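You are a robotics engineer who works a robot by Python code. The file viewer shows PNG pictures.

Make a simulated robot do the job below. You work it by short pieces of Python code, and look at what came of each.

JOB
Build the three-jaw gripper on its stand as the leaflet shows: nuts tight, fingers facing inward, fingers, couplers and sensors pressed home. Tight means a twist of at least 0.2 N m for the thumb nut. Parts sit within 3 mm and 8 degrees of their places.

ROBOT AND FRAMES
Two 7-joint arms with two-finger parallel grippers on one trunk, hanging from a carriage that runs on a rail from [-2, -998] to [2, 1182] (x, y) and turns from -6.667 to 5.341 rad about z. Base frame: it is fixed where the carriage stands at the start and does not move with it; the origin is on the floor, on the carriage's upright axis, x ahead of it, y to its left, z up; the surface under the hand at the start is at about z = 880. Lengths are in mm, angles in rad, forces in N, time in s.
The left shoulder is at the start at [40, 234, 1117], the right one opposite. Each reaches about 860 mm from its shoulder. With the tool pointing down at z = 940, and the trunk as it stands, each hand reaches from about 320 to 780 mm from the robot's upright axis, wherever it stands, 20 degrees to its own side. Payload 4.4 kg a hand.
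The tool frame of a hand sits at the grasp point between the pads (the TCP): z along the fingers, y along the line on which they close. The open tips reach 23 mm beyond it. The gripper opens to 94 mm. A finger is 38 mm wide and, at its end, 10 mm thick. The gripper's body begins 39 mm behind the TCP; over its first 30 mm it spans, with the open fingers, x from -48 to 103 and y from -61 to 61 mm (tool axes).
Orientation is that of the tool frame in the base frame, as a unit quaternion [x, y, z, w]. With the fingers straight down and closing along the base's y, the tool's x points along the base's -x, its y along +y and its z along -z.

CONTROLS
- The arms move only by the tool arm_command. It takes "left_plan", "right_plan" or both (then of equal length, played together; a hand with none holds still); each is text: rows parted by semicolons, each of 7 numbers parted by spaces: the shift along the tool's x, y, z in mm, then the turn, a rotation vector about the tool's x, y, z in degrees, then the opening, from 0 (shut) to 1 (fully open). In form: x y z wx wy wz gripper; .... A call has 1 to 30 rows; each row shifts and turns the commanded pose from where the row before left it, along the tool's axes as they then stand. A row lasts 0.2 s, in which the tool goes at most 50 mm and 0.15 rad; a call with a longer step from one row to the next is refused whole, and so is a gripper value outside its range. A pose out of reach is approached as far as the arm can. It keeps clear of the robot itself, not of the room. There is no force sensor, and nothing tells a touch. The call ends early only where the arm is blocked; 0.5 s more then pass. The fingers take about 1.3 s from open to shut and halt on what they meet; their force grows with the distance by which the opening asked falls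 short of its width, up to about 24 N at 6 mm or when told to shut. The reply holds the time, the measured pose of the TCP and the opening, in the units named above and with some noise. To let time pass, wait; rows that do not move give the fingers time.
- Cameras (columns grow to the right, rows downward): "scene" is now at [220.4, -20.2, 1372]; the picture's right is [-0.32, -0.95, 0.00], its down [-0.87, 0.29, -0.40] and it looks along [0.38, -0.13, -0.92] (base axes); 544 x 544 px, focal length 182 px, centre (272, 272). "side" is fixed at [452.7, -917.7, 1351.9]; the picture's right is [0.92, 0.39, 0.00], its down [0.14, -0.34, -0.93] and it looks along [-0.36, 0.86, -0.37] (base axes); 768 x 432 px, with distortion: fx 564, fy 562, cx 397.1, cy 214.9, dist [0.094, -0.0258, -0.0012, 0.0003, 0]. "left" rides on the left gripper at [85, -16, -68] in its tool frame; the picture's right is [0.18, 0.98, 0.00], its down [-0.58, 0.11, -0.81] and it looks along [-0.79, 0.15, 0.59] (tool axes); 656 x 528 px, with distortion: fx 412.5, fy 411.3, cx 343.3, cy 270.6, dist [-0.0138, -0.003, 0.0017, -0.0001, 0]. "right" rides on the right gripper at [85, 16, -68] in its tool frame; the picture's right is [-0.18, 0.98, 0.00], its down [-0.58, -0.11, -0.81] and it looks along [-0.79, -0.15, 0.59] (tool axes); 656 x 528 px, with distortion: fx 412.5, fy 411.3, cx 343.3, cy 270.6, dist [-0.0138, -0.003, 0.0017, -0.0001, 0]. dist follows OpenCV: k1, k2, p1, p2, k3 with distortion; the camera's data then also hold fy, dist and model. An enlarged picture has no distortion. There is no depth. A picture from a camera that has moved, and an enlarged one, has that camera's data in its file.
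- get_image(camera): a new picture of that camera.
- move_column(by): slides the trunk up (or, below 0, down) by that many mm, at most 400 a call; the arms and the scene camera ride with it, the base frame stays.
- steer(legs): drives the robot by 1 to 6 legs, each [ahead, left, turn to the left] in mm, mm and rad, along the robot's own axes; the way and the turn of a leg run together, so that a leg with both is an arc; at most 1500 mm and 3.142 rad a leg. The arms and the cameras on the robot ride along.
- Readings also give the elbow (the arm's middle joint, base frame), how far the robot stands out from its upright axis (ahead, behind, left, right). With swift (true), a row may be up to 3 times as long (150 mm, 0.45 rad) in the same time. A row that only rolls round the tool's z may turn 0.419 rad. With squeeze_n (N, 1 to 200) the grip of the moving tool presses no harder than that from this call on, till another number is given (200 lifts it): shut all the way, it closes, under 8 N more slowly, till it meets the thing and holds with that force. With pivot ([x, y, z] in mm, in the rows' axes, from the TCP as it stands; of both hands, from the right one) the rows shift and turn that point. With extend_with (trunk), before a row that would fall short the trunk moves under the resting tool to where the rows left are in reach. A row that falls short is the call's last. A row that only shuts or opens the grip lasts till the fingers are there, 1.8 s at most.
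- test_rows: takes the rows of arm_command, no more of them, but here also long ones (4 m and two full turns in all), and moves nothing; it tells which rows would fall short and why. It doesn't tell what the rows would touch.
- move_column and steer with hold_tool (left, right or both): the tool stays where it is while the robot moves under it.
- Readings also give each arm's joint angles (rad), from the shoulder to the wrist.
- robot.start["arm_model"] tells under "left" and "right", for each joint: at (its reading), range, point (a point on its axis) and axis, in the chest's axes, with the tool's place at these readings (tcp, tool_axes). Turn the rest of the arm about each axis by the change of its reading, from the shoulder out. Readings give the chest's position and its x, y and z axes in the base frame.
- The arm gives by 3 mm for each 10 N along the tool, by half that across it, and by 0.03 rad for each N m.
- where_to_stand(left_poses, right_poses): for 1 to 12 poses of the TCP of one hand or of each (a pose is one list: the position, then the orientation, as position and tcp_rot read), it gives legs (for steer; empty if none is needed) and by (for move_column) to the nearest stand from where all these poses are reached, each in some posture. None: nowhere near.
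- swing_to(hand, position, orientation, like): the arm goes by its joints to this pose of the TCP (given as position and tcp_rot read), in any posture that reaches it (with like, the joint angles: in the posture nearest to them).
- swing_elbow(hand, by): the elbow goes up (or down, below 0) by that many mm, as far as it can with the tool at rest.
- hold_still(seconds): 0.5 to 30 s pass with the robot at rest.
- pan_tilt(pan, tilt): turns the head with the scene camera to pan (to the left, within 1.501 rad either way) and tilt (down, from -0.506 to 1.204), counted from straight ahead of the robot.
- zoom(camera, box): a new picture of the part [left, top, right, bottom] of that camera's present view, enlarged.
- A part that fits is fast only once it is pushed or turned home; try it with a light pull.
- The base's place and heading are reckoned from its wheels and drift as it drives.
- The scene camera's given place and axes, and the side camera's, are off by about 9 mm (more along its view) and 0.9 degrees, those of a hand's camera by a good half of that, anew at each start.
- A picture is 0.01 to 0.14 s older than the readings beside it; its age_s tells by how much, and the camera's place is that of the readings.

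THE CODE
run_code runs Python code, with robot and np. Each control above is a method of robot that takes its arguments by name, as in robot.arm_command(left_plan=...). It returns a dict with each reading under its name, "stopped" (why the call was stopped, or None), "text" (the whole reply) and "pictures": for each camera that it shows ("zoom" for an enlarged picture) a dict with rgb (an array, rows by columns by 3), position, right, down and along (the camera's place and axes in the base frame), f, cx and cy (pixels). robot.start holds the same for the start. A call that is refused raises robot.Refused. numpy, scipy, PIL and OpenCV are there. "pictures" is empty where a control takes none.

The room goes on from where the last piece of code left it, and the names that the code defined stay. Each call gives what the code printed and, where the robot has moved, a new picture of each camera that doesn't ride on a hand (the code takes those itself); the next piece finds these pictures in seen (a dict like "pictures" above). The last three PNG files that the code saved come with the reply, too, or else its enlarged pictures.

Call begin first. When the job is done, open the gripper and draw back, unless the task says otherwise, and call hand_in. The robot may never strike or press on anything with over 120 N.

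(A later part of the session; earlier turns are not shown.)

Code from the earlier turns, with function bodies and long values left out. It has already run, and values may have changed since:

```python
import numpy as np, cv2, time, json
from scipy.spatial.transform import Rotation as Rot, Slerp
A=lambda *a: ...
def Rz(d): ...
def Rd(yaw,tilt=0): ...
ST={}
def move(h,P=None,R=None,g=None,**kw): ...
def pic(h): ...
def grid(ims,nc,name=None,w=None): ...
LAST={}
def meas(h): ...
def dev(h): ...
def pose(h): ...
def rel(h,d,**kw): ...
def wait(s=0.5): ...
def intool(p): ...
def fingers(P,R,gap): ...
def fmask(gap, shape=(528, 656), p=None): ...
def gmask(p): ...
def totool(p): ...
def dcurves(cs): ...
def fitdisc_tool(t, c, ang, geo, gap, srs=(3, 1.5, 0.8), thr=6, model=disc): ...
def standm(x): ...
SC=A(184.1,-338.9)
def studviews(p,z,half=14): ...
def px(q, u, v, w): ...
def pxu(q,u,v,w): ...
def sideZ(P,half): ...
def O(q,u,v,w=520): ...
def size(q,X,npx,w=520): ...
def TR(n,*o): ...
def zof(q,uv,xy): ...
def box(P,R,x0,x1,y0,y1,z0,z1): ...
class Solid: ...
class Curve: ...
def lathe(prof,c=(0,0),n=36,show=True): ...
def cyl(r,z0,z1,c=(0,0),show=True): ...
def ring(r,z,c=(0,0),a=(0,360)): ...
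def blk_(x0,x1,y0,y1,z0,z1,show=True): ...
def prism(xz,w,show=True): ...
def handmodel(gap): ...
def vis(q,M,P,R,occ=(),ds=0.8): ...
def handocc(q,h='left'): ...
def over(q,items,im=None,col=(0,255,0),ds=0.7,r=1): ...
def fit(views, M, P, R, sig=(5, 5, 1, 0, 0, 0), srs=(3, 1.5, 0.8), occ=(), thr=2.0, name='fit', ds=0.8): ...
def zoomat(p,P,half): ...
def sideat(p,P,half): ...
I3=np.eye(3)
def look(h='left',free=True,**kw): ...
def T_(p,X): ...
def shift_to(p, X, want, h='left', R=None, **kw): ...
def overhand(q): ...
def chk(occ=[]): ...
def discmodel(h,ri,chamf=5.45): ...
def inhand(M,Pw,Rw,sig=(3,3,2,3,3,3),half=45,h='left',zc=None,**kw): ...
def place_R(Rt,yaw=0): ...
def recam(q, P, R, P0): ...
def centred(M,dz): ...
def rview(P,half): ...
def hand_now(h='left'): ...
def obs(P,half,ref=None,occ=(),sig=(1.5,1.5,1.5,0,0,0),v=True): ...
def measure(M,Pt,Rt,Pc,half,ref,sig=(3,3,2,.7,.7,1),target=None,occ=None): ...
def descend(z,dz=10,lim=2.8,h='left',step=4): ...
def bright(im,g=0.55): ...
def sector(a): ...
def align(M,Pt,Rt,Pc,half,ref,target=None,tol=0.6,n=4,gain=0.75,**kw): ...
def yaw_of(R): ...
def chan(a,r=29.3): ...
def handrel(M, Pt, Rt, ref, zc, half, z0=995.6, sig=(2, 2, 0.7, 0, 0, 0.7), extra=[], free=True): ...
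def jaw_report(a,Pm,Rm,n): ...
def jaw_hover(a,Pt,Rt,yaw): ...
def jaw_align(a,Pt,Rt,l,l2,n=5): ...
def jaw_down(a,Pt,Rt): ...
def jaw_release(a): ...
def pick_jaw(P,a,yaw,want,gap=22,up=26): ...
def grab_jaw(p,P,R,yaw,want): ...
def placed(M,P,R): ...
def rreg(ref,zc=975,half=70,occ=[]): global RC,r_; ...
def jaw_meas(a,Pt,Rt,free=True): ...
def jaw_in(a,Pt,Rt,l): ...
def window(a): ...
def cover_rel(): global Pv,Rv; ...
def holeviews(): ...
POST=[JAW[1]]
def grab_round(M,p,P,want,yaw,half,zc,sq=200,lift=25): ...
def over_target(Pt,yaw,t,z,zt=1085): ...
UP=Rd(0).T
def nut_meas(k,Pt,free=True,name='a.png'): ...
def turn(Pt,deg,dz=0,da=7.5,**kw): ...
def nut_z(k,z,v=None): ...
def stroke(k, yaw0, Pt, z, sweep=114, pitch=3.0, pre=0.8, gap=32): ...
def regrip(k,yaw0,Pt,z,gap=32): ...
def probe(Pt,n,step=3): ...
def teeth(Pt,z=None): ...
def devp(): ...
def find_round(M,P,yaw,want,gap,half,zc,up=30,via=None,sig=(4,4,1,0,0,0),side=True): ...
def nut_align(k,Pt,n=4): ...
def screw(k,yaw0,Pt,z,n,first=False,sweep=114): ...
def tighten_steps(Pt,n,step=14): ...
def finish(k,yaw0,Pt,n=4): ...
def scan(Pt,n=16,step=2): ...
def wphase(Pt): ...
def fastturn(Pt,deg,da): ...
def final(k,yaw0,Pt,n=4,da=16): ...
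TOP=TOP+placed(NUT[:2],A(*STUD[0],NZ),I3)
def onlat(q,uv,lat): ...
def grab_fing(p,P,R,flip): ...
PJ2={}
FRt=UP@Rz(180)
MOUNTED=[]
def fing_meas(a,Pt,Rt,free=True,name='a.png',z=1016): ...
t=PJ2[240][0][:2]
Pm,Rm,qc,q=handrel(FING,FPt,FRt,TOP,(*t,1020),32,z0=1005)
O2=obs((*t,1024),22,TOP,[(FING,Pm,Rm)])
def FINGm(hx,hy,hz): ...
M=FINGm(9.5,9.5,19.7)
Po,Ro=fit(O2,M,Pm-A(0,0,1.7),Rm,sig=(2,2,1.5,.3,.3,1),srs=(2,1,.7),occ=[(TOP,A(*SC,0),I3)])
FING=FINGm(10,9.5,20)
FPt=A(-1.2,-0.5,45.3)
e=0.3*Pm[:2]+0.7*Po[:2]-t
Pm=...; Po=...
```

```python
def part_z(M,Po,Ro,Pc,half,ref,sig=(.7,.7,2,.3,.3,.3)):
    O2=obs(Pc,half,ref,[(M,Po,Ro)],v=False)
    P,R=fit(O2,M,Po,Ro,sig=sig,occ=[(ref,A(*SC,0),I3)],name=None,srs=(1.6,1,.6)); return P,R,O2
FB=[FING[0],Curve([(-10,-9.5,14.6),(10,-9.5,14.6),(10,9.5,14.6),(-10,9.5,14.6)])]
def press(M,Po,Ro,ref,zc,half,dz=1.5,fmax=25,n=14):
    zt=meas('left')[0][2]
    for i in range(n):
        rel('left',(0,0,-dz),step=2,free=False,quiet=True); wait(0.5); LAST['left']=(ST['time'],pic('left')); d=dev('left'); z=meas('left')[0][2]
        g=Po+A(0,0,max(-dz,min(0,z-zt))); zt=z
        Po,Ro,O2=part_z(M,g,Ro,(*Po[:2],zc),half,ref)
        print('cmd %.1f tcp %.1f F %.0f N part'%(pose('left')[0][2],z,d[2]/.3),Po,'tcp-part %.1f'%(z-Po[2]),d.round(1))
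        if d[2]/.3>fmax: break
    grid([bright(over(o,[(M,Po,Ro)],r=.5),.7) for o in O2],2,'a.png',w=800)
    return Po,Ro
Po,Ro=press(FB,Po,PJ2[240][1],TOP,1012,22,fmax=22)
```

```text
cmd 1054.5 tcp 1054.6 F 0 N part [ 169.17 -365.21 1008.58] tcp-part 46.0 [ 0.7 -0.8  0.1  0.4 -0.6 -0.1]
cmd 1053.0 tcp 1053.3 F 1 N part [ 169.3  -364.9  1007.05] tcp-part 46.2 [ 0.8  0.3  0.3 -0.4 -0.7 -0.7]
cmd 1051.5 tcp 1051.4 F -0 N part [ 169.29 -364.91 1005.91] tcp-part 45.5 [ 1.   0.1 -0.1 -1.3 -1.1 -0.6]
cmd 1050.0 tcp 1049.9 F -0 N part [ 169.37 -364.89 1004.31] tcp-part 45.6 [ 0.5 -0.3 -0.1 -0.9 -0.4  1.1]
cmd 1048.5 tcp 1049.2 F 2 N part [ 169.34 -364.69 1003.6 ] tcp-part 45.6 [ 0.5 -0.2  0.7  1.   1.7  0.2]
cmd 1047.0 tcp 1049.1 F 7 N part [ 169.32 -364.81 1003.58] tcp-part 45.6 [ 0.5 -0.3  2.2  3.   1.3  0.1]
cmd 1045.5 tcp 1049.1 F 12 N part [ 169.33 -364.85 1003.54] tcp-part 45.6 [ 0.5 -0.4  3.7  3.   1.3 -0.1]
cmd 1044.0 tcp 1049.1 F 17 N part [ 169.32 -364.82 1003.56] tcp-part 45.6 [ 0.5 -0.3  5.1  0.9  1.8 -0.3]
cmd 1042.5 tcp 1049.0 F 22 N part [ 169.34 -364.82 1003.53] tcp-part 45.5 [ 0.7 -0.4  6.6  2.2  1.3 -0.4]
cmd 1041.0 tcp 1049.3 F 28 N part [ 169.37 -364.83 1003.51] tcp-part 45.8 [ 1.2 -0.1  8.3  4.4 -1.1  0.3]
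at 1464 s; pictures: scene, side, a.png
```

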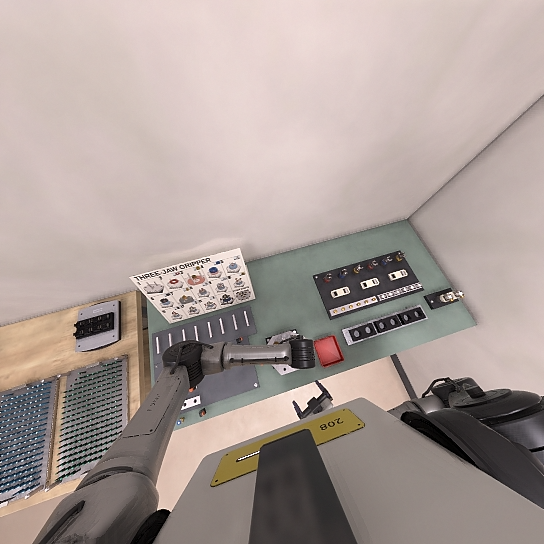

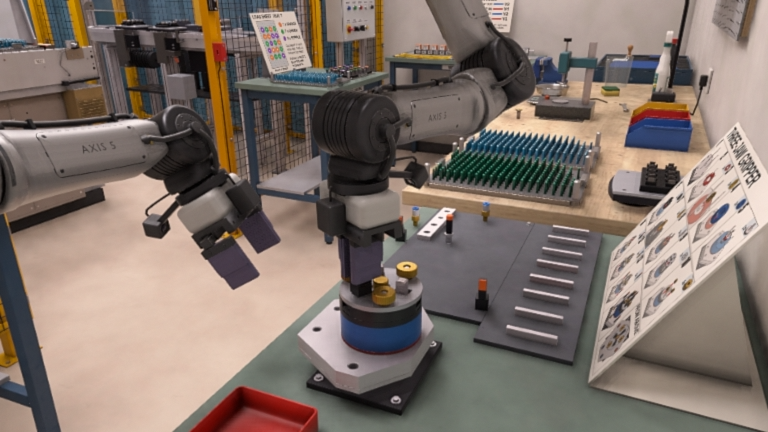

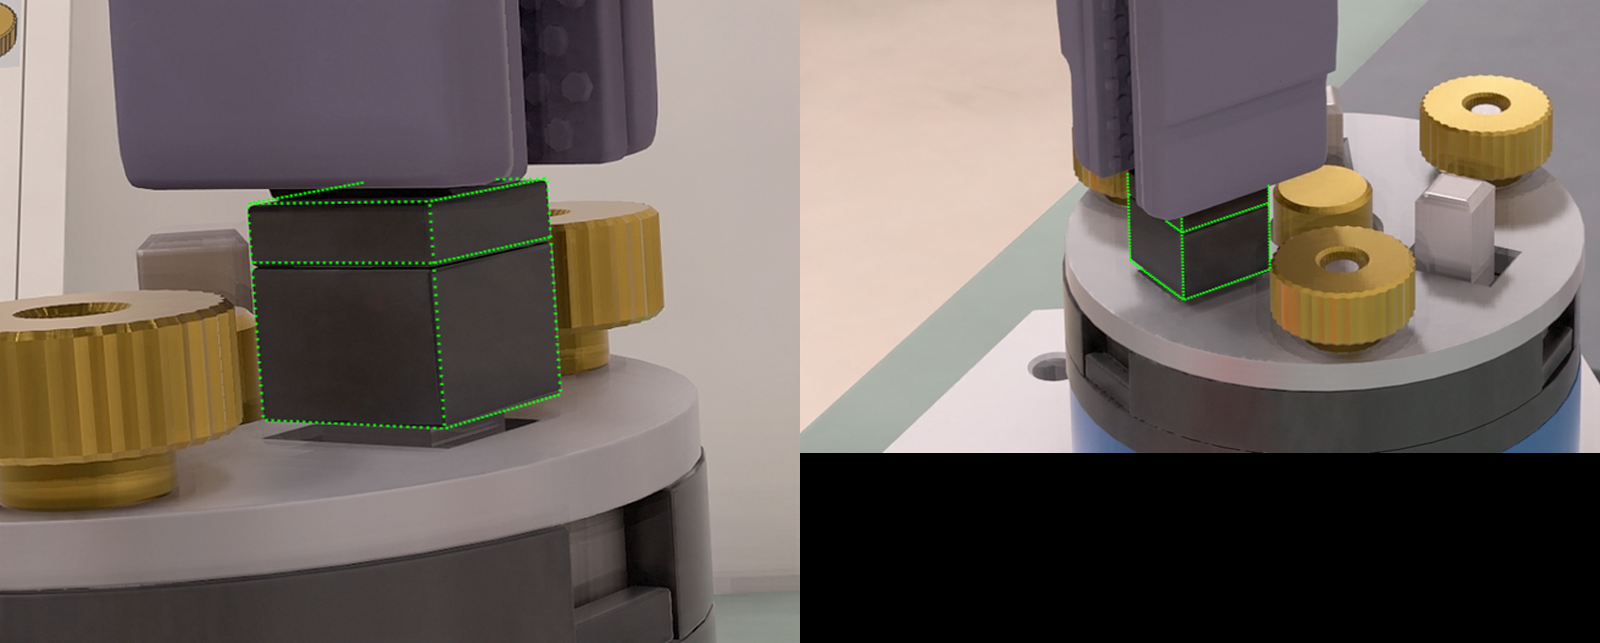

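```python
def pull(M,Po,Ro,ref,zc,half,steps=(0,1.2,2.4)):
    z0=meas('left')[0][2]; P=pose('left')[0].copy()
    for s in steps:
        P[2]=z0+s; move('left',P,step=2,free=False,quiet=True); wait(0.5); LAST['left']=(ST['time'],pic('left')); d=dev('left'); z=meas('left')[0][2]
        Po,Ro,O2=part_z(M,Po,Ro,(*Po[:2],zc),half,ref)
        print('cmd %.1f tcp %.1f F %.0f N part'%(pose('left')[0][2],z,d[2]/.3),Po,'tcp-part %.1f'%(z-Po[2]),d.round(1))
    grid([bright(over(o,[(M,Po,Ro)],r=.5),.7) for o in O2],2,'a.png',w=800)
    return Po,Ro,z0
FB=[FING[0],Curve([(-10,-9.5,14.1),(10,-9.5,14.1),(10,9.5,14.1),(-10,9.5,14.1)])]
Po,Ro,zs=pull(FB,Po,Ro,TOP,1012,22,steps=(0,1.2,2.4,3.4))
```

```text
cmd 1049.3 tcp 1049.2 F -1 N part [ 169.26 -364.98 1003.7 ] tcp-part 45.5 [ 1.5 -0.8 -0.2  1.6  2.9  0.2]
cmd 1050.5 tcp 1049.5 F -4 N part [ 169.21 -365.03 1003.97] tcp-part 45.5 [ 1.4 -0.8 -1.1  1.9  1.4  0.1]
cmd 1051.7 tcp 1049.6 F -7 N part [ 169.13 -365.02 1004.01] tcp-part 45.5 [ 1.3 -1.  -2.2  2.2  1.2 -0.8]
cmd 1052.7 tcp 1052.1 F -2 N part [ 169.09 -365.4  1003.14] tcp-part 48.9 [ 1.1 -1.4 -0.7 -2.8  4.2 -0.4]
at 1468 s; pictures: scene, side, a.png
```

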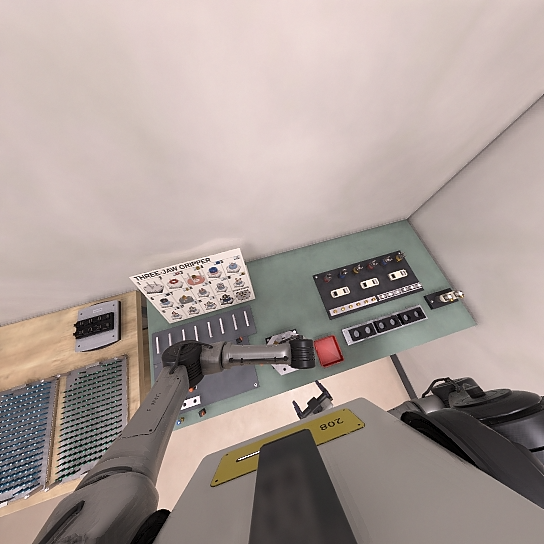

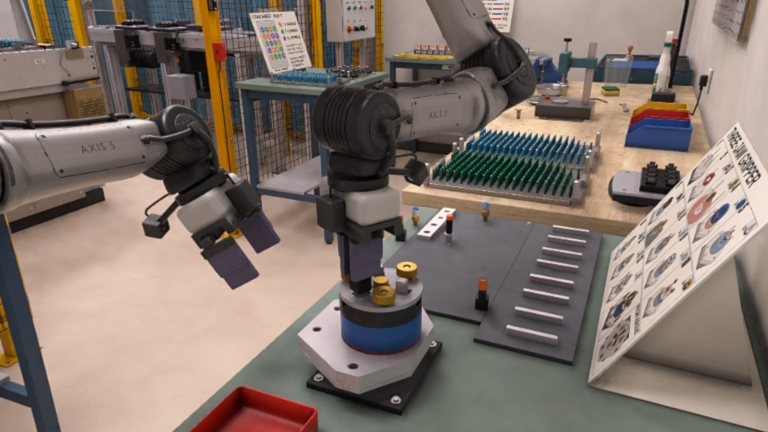

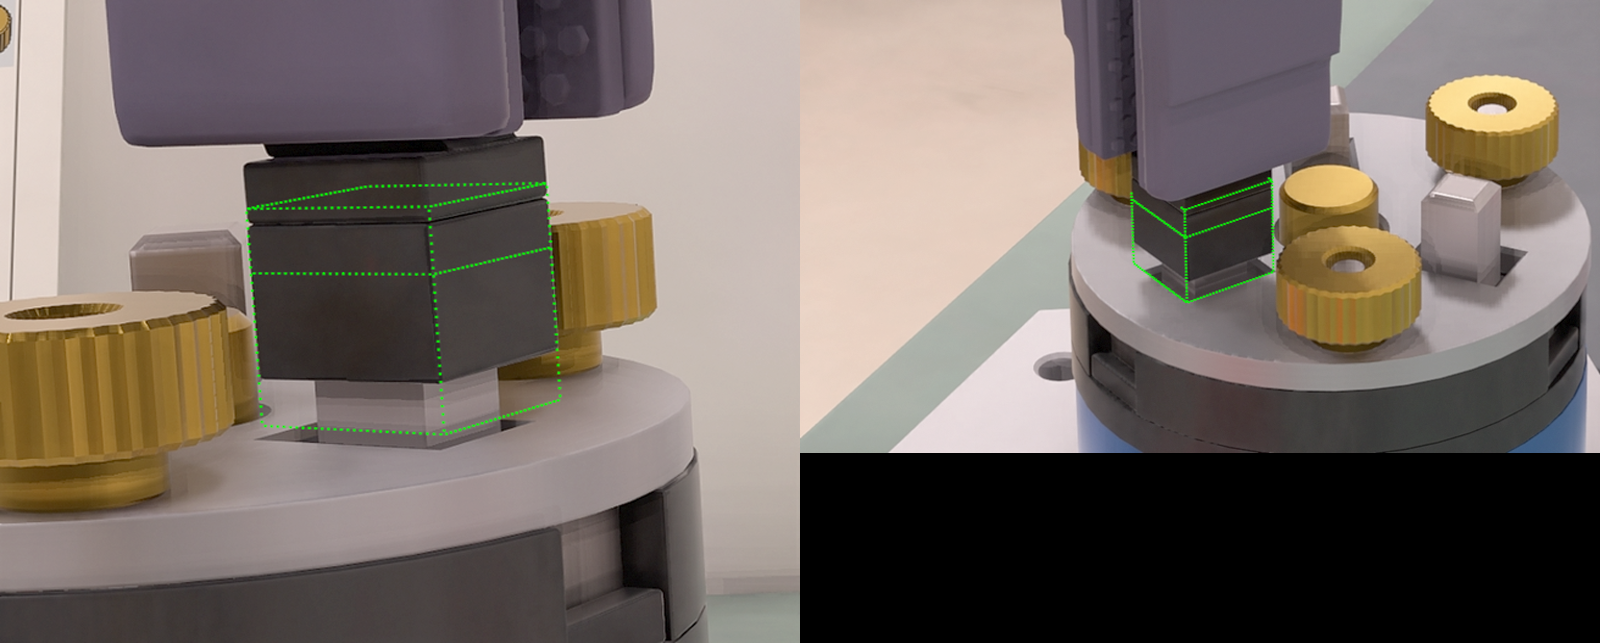

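```python
Po,Ro,O2=part_z(FB,A(169.1,-365.3,1007.3),PJ2[240][1],(*t,1012),22,TOP); print(Po)
rel('left',(0.5,-0.5,0),free=False,quiet=True)
Po,Ro=press(FB,Po,Ro,TOP,1012,22,fmax=22)
Po,Ro,zs=pull(FB,Po,Ro,TOP,1012,22,steps=(0,1.3,-0.8))
```

```text
[ 169.11 -365.31 1007.63]
cmd 1051.2 tcp 1050.4 F -3 N part [ 169.62 -365.37 1006.44] tcp-part 43.9 [ 1.  -0.1 -0.9 -0.1  6.5 -0.5]
cmd 1049.7 tcp 1049.6 F -1 N part [ 169.61 -365.71 1004.44] tcp-part 45.1 [ 1.4 -0.2 -0.2  1.7  7.2 -1.1]
cmd 1048.2 tcp 1048.8 F 2 N part [ 169.6  -365.68 1003.59] tcp-part 45.2 [ 1.2 -0.9  0.5 -1.   7.1 -1.8]
cmd 1046.7 tcp 1048.6 F 6 N part [ 169.54 -365.7  1003.38] tcp-part 45.2 [ 1.1 -0.9  1.8 -1.1  8.1 -1.9]
cmd 1045.2 tcp 1048.5 F 11 N part [ 169.5  -365.72 1003.32] tcp-part 45.2 [ 1.1 -0.9  3.2 -0.7  7.5 -2.1]
cmd 1043.7 tcp 1048.4 F 15 N part [ 169.34 -365.67 1003.16] tcp-part 45.2 [ 0.8 -0.8  4.6 -1.3  4.7 -2.2]
cmd 1042.2 tcp 1048.4 F 20 N part [ 169.34 -365.67 1003.12] tcp-part 45.2 [ 0.8 -0.8  6.1 -1.4  4.3 -2.2]
cmd 1040.7 tcp 1047.6 F 23 N part [ 169.35 -365.7  1003.06] tcp-part 44.5 [ 1.3 -0.7  6.8 -0.2  5.7 -1.9]
cmd 1047.6 tcp 1047.9 F 1 N part [ 169.3  -365.55 1003.32] tcp-part 44.6 [ 1.2 -0.6  0.3 -1.   4.7 -0.6]
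cmd 1048.9 tcp 1049.4 F 2 N part [ 169.68 -365.43 1004.28] tcp-part 45.1 [ 1.3  0.4  0.5 -1.1  6.2 -0.9]
cmd 1046.8 tcp 1048.2 F 5 N part [ 169.43 -365.4  1003.45] tcp-part 44.8 [ 0.8  0.5  1.5 -0.3  5.4 -0.1]
at 1479 s; pictures: scene, side, a.png
```

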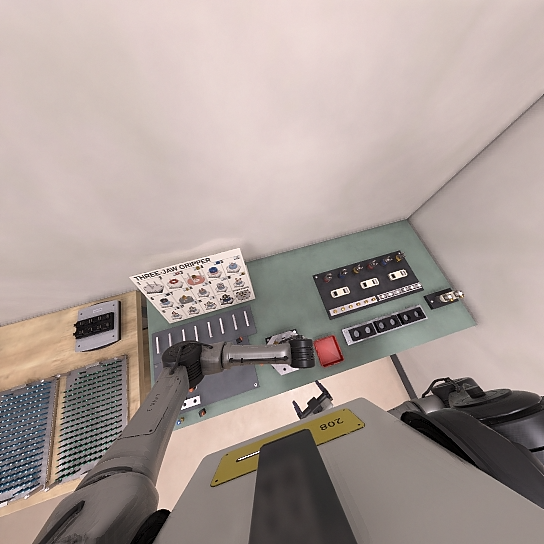

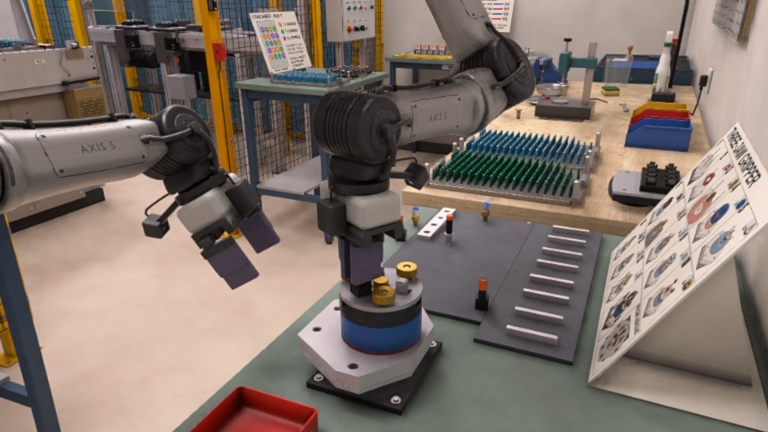

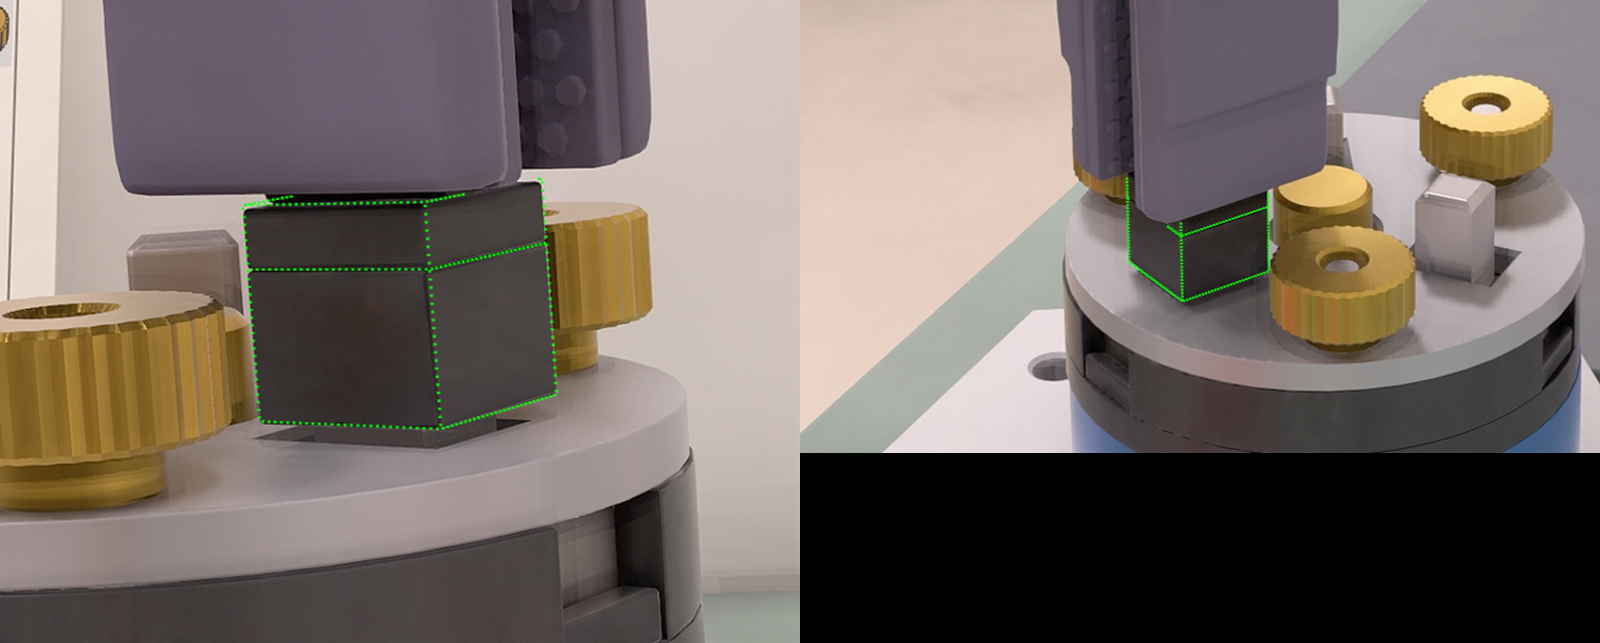

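```python
Po,Ro,zs=pull(FB,Po,Ro,TOP,1012,22,steps=(0.8,1.6,2.4))
Pp,Rp=fit(obs((*t,1012),22,TOP,[(FB,Po,Ro)],v=False),POST,*PJ2[240],sig=(1,1,.01,0,0,.5),occ=[(FB,Po,Ro),(TOP[6:],A(*SC,0),I3)],srs=(1.5,.8))
print(np.degrees(Rot.from_matrix(Ro@Rz(-60)).as_rotvec()))
```

```text
cmd 1049.0 tcp 1049.5 F 2 N part [ 169.59 -365.69 1003.99] tcp-part 45.5 [ 1.7  0.1  0.5 -0.   5.2 -1. ]
cmd 1049.8 tcp 1048.9 F -3 N part [ 169.63 -365.77 1004.07] tcp-part 44.8 [ 1.4 -0.5 -0.9  0.1  5.2 -1. ]
cmd 1050.6 tcp 1049.1 F -5 N part [ 169.52 -365.78 1004.58] tcp-part 44.5 [ 0.5 -1.5 -1.6  0.4  2.6 -1. ]
fit [ 168.74 -365.38  982.19] rot [ 0.   0.  59.8] n 6 med 0.06
[-0.26  0.16 -0.27]
at 1482 s; pictures: scene, side, a.png
```

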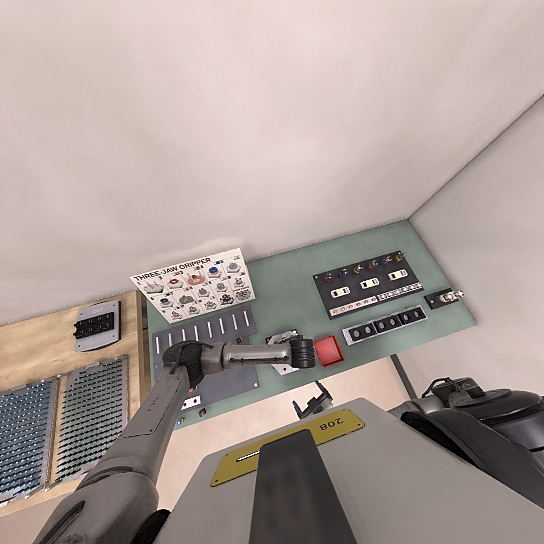

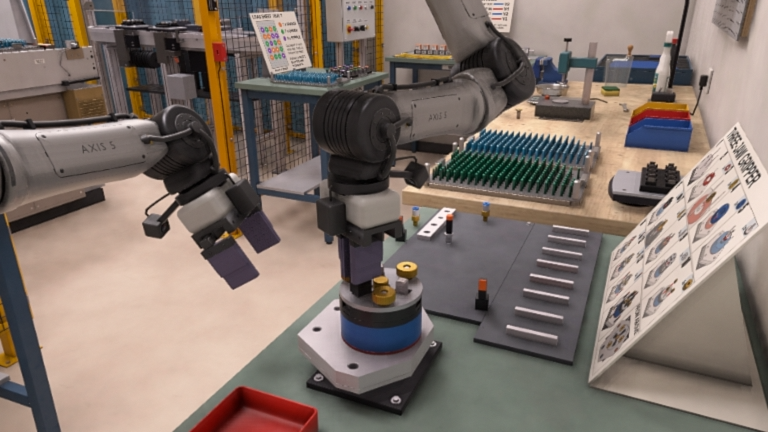

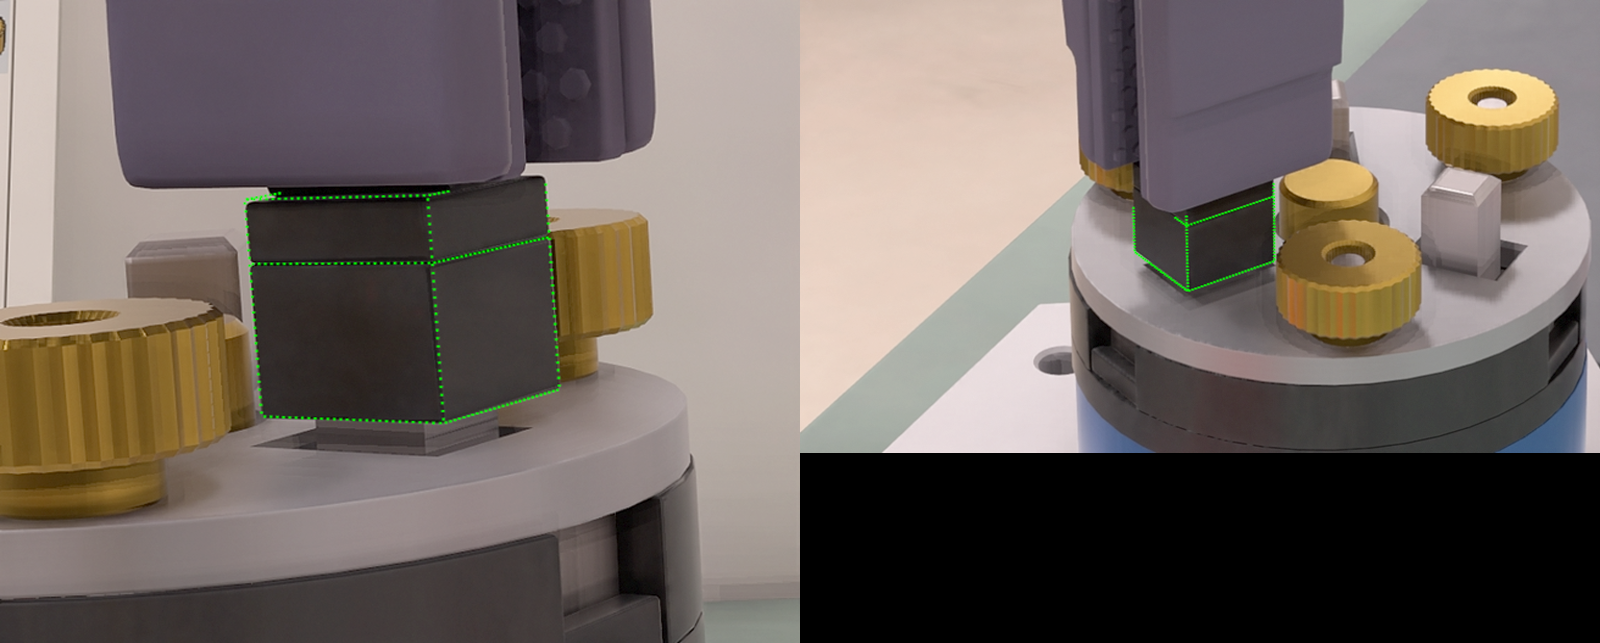

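```python
def track(M,Po,Ro,ref,zc,half,cmds,k):
    # force from the part's own height (k = tcp minus part height)
    P=pose('left')[0].copy()
    for c in cmds:
        P[2]=c; move('left',P,step=2,free=False,quiet=True); wait(0.5); LAST['left']=(ST['time'],pic('left')); d=dev('left'); z=meas('left')[0][2]
        g=A(Po[0],Po[1],z-k); Po,Ro,O2=part_z(M,g,Ro,(*Po[:2],zc),half,ref)
        print('cmd %.1f tcp %.1f part'%(c,z),Po,'give %.1f by readings %.1f'%(Po[2]+k-c,d[2]),d[[0,1,3,4,5]].round(1))
    grid([bright(over(o,[(M,Po,Ro)],r=.5),.7) for o in O2],2,'a.png',w=800)
    return Po,Ro
Po,Ro=track(FB,Po,Ro,TOP,1012,22,[1051.4,1052.2,1053.5],45.3)
move('left',pose('left')[0]+A(0,0,14),Rd(-120.2),step=3); look()
P,R=meas('left'); O2=obs((*t,1012),22,TOP,[(FING,P+R@FPt,R@FRt)])
Pp,Rp=fit(O2,POST,*PJ2[240],sig=(1.5,1.5,.7,0,0,1.5),srs=(2,1,.6),occ=[(TOP[6:],A(*SC,0),I3),(FING,P+R@FPt,R@FRt)]); print(Pp-PJ2[240][0])
grid([bright(over(o,[(POST,Pp,Rp)],r=.5),.7) for o in O2],2,'b.png',w=800)
```

```text
cmd 1051.4 tcp 1052.0 part [ 169.61 -365.71 1006.47] give 0.4 by readings 0.6 [ 1.   0.3 -1.   5.8 -1.3]
cmd 1052.2 tcp 1052.0 part [ 169.56 -365.74 1007.01] give 0.1 by readings -0.2 [ 2.   0.1 -0.7  2.6 -0.4]
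cmd 1053.5 tcp 1052.7 part [ 169.5  -365.78 1007.59] give -0.6 by readings -0.8 [ 1.5  0.5  0.1  3.5 -0.1]
l [ 169.24 -365.29 1067.5 ] yaw -120.2 dev [ 1.4  1.  -1.6 -1.3  6.2 -0.9] gap 11.9  
reg right [ 0.09 -0.37  0.09]
reg side [0.31 0.29 0.36]
fit [ 169.01 -365.01  982.24] rot [ 0.    0.   59.71] n 197 med 0.08
[ 0.28 -0.04  0.05]
at 1487 s; pictures: scene, side, a.png, b.png
```

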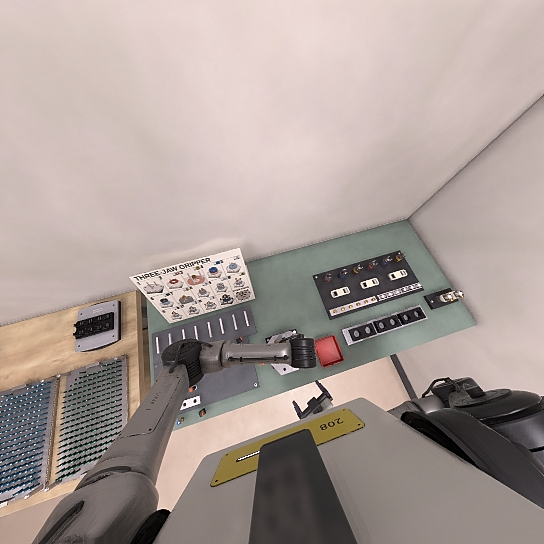

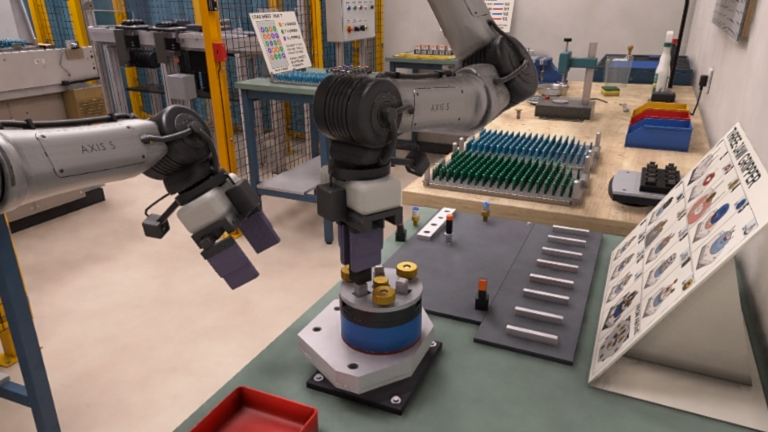

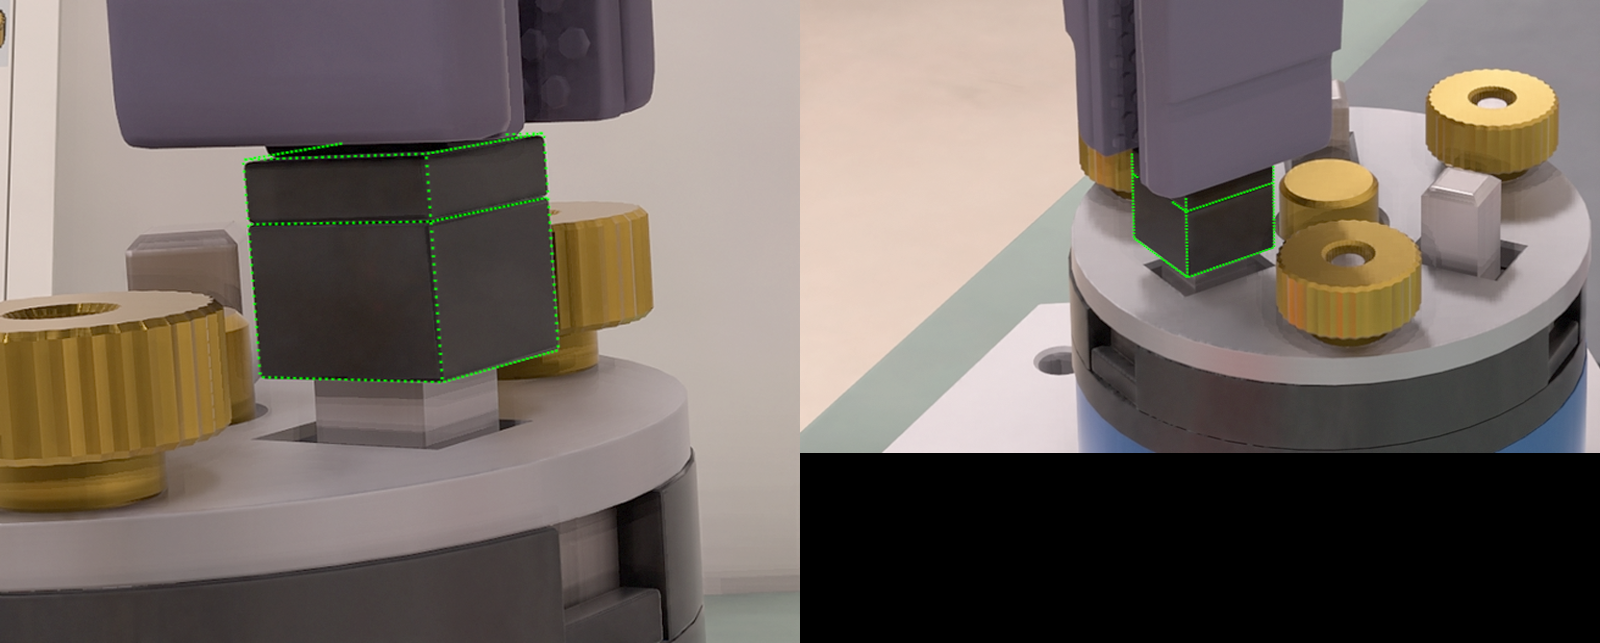

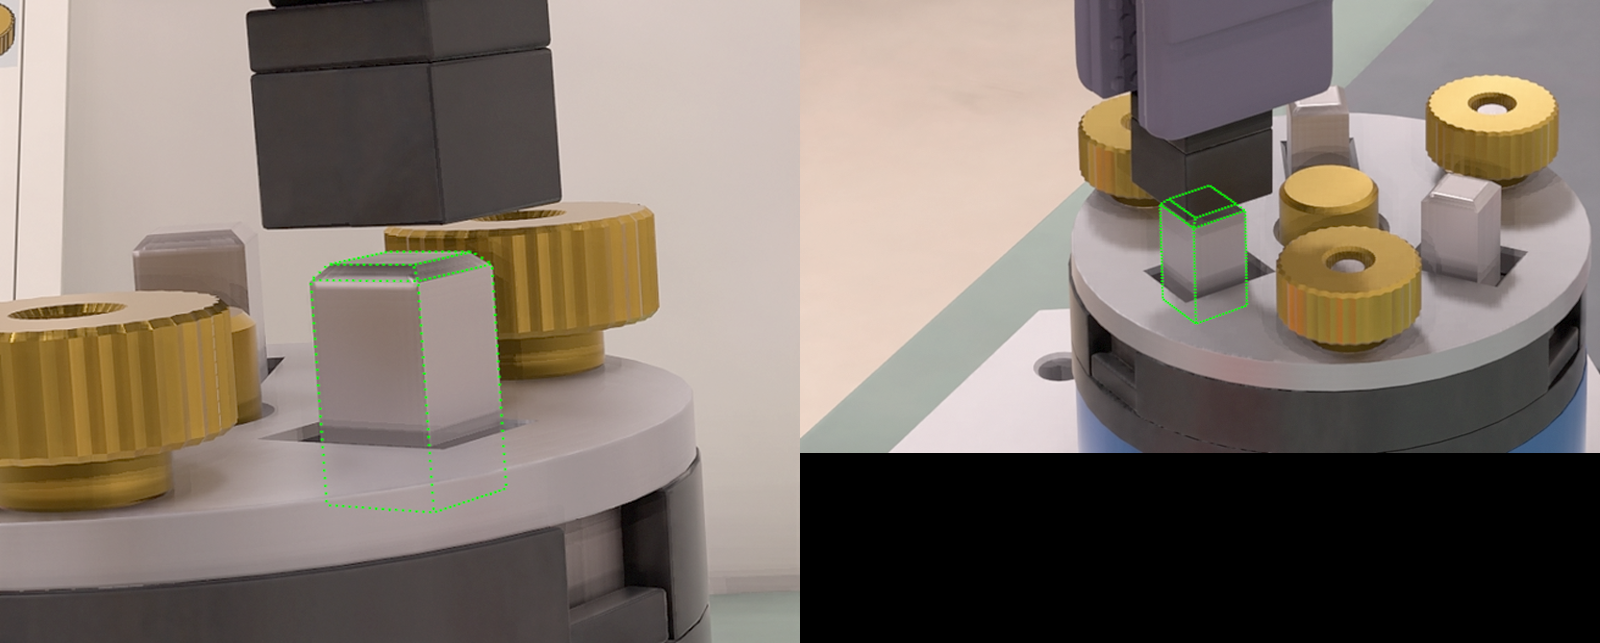

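```python
PJ2[240]=(Pp,Rp); TOP[5]=placed(POST,*PJ2[240])[0]; t=Pp[:2]
def held_meas(M,Pt,Rt,t,zc,half,ref,name='a.png'):
    Po,Ro,O2=measure(M,Pt,Rt,(*t,zc),half,ref,sig=(2,2,.8,.5,.5,1),target=t)
    grid([bright(over(o,[(M,Po,Ro)],r=.5),.7) for o in O2],2,name,w=800); return Po,Ro
for i in range(4):
    Po,Ro=held_meas(FB,FPt,FRt,t,1020,22,TOP); e=Po[:2]-t
    if np.linalg.norm(e)<0.6: break
    rel('left',(*(-0.7*e),0),quiet=True)
k=meas('left')[0][2]-Po[2]; print('k',k)
ok=descend(1007+45.3,dz=3,step=2,lim=2.5)
Po,Ro=track(FB,Po,Ro,TOP,1012,22,[1051,1050,1049,1048,1047,1046,1045,1044],45.3)
```

```text
offset [ 0.69 -1.26] z 1021.1 rot [ 0.24  0.5  59.69] by readings [0.13 0.04] 1020.4
offset [0.05 0.  ] z 1022.0 rot [ 0.2   0.51 59.7 ] by readings [-0.57  0.34] 1021.1
k 44.39226987046004
down at 1052.3 [ 0.1 -0.   0.4  0.9  5.  -0.3]
cmd 1051.0 tcp 1051.6 part [ 169.02 -365.25 1006.79] give 1.1 by readings 0.6 [-0.3 -1.1  1.   4.9 -0.1]
cmd 1050.0 tcp 1050.3 part [ 169.01 -365.64 1005.71] give 1.0 by readings 0.3 [ 0.3 -1.   3.1  3.4 -1.2]
cmd 1049.0 tcp 1049.8 part [ 169.12 -365.47 1004.74] give 1.0 by readings 0.8 [ 0.5 -0.9  2.   4.7 -1. ]
cmd 1048.0 tcp 1047.9 part [ 169.33 -364.98 1003.76] give 1.1 by readings -0.1 [ 0.4 -0.2  2.8  2.7 -0.9]
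cmd 1047.0 tcp 1048.3 part [ 169.21 -364.96 1003.67] give 2.0 by readings 1.3 [ 0.2 -0.6  5.1 -2.1 -0.1]
cmd 1046.0 tcp 1048.2 part [ 169.27 -365.04 1003.65] give 3.0 by readings 2.2 [ 0.5 -0.3  7.   0.8 -0.1]
cmd 1045.0 tcp 1048.2 part [ 169.27 -365.05 1003.63] give 3.9 by readings 3.2 [ 0.6 -0.3  7.3  0.9 -0.2]
cmd 1044.0 tcp 1048.4 part [ 169.2  -365.07 1003.59] give 4.9 by readings 4.4 [-0.1  0.   5.7 -2.8 -2.4]
at 1500 s; pictures: scene, side, a.png
```

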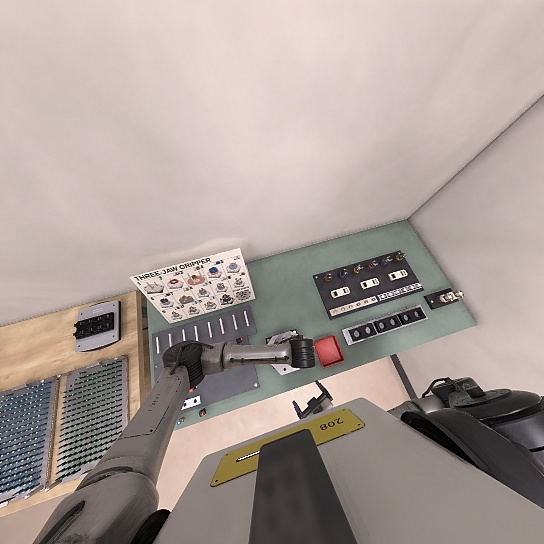

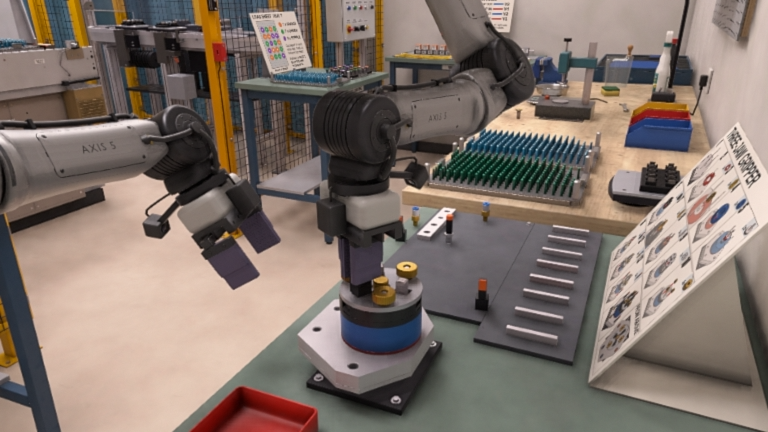

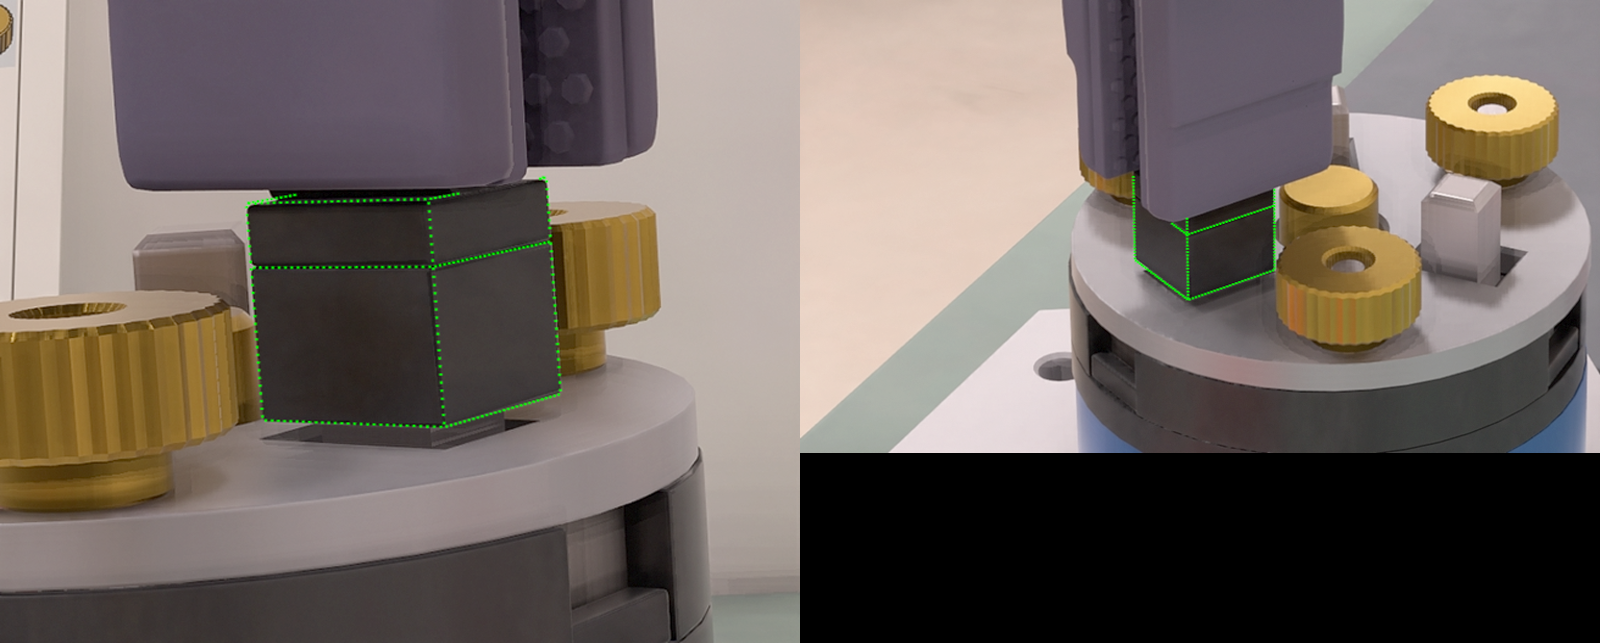

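```python
Po,Ro=track(FB,Po,Ro,TOP,1012,22,[1042.5,1041,1048.2,1049.2,1050.0,1048.0],44.5)
```

```text
cmd 1042.5 tcp 1047.8 part [ 169.25 -365.03 1003.62] give 5.6 by readings 5.3 [ 0.4 -0.3  4.9  0.6 -2.7]
cmd 1041.0 tcp 1048.0 part [ 169.25 -365.17 1003.59] give 7.1 by readings 7.0 [-0.1 -0.7  8.9  0.9 -1.5]
cmd 1048.2 tcp 1048.4 part [ 169.31 -364.99 1003.77] give 0.1 by readings 0.2 [ 0.3 -0.2  5.2  1.8 -2. ]
cmd 1049.2 tcp 1048.3 part [ 169.32 -364.9  1003.83] give -0.9 by readings -0.9 [ 0.2 -0.4  2.2  3.6 -0.9]
cmd 1050.0 tcp 1049.0 part [ 169.27 -365.   1003.93] give -1.6 by readings -1.0 [ 0.8 -0.6  5.   2.2 -0.3]
cmd 1048.0 tcp 1049.0 part [ 169.28 -365.05 1003.83] give 0.3 by readings 1.0 [ 0.8 -0.7  5.8  3.1 -0.4]
at 1505 s; pictures: scene, side, a.png
```

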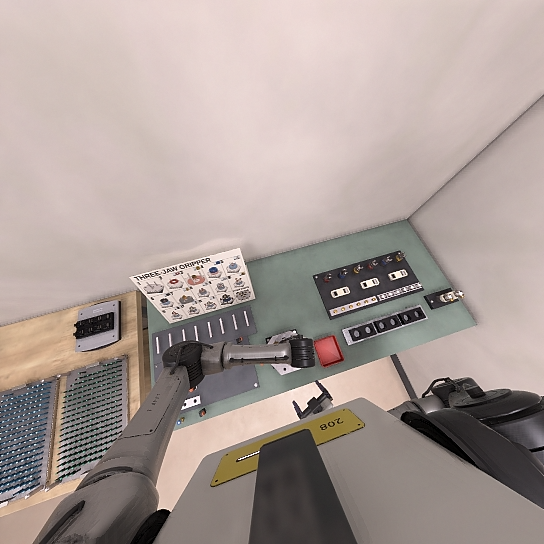

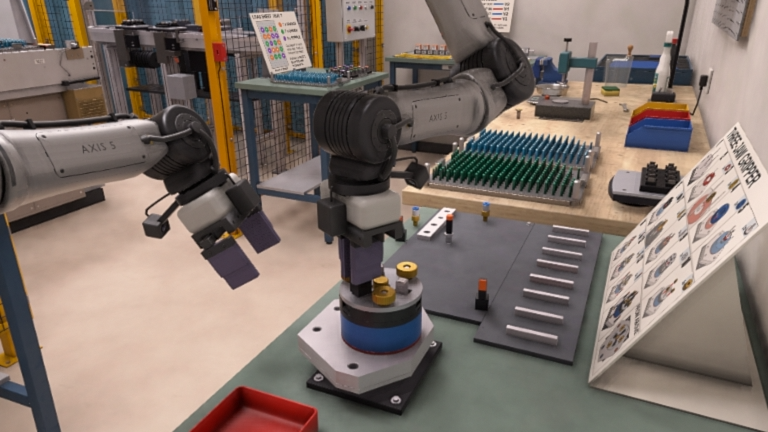

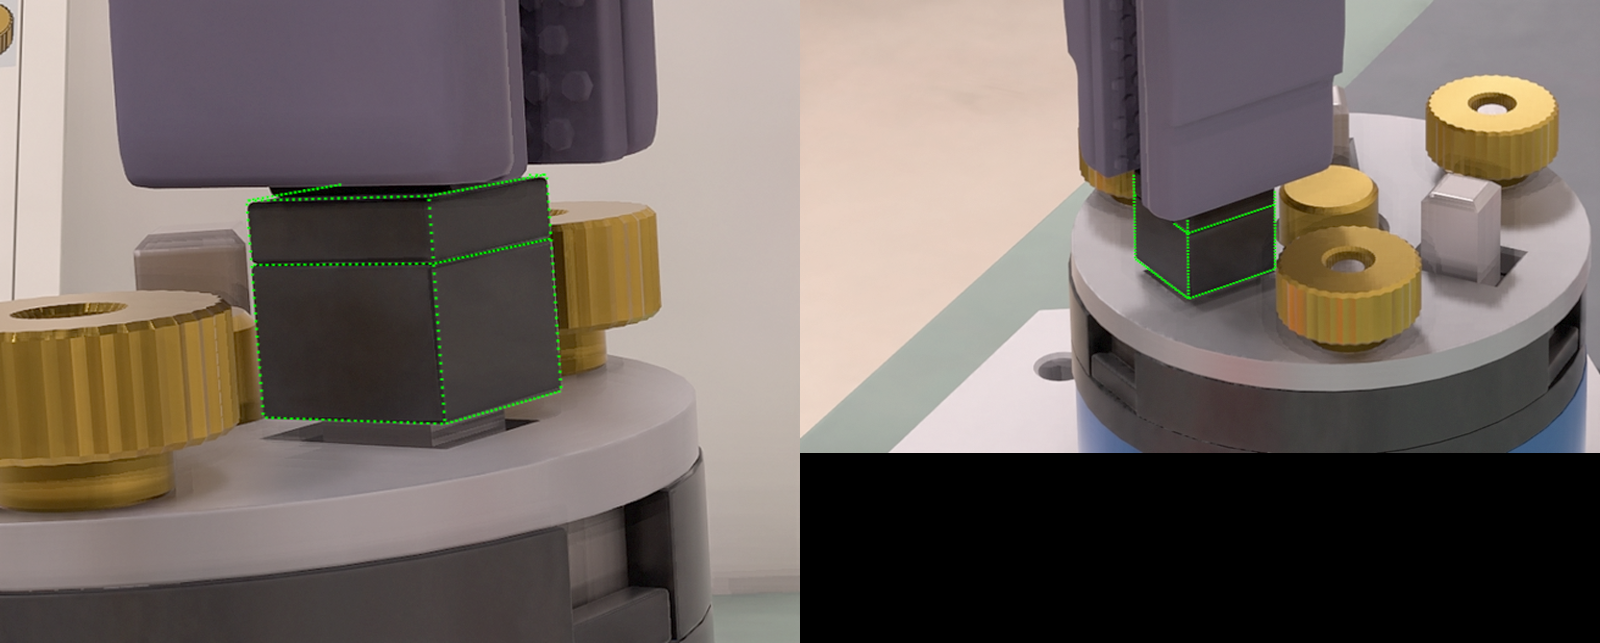

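```python
Po,Ro=track(FB,Po,Ro,TOP,1012,22,[1043,1040,1038,1036.5],44.3)
k=np.mean([ (wait(0.5),meas('left')[0][2])[1] for i in range(3)])-Po[2]; print('k',k)
zh=1003.75+k
Po,Ro=track(FB,Po,Ro,TOP,1012,22,[zh-1,zh+0.8,zh+1.6,zh-0.5],k)
```

```text
cmd 1043.0 tcp 1048.1 part [ 169.27 -365.24 1003.6 ] give 4.9 by readings 5.1 [ 0.7 -1.1  8.7  0.3 -1.4]
cmd 1040.0 tcp 1048.1 part [ 169.27 -365.32 1003.6 ] give 7.9 by readings 8.1 [ 0.7 -1.1  8.5  0.  -1.5]
cmd 1038.0 tcp 1047.4 part [ 169.25 -365.33 1003.56] give 9.9 by readings 9.4 [ 0.5 -1.1  2.5  2.1 -3.2]
cmd 1036.5 tcp 1045.9 part [ 169.23 -365.41 1003.53] give 11.3 by readings 9.4 [ 0.5 -1.1  1.3  3.4 -2.2]
k 42.369769277998785
cmd 1045.1 tcp 1046.3 part [ 169.19 -365.31 1003.63] give 0.9 by readings 1.2 [ 0.8 -1.2  2.6  3.6 -1.5]
cmd 1046.9 tcp 1046.4 part [ 169.2  -365.21 1003.7 ] give -0.9 by readings -0.5 [ 0.8 -1.1  2.1  4.2 -1.3]
cmd 1047.7 tcp 1047.6 part [ 169.27 -364.37 1003.94] give -1.4 by readings -0.2 [ 0.1 -0.9  0.3  4.8 -1. ]
cmd 1045.6 tcp 1047.3 part [ 169.49 -364.72 1003.64] give 0.4 by readings 1.7 [ 0.1 -1.5  4.2  3.9 -1.3]
at 1516 s; pictures: scene, side, a.png
```

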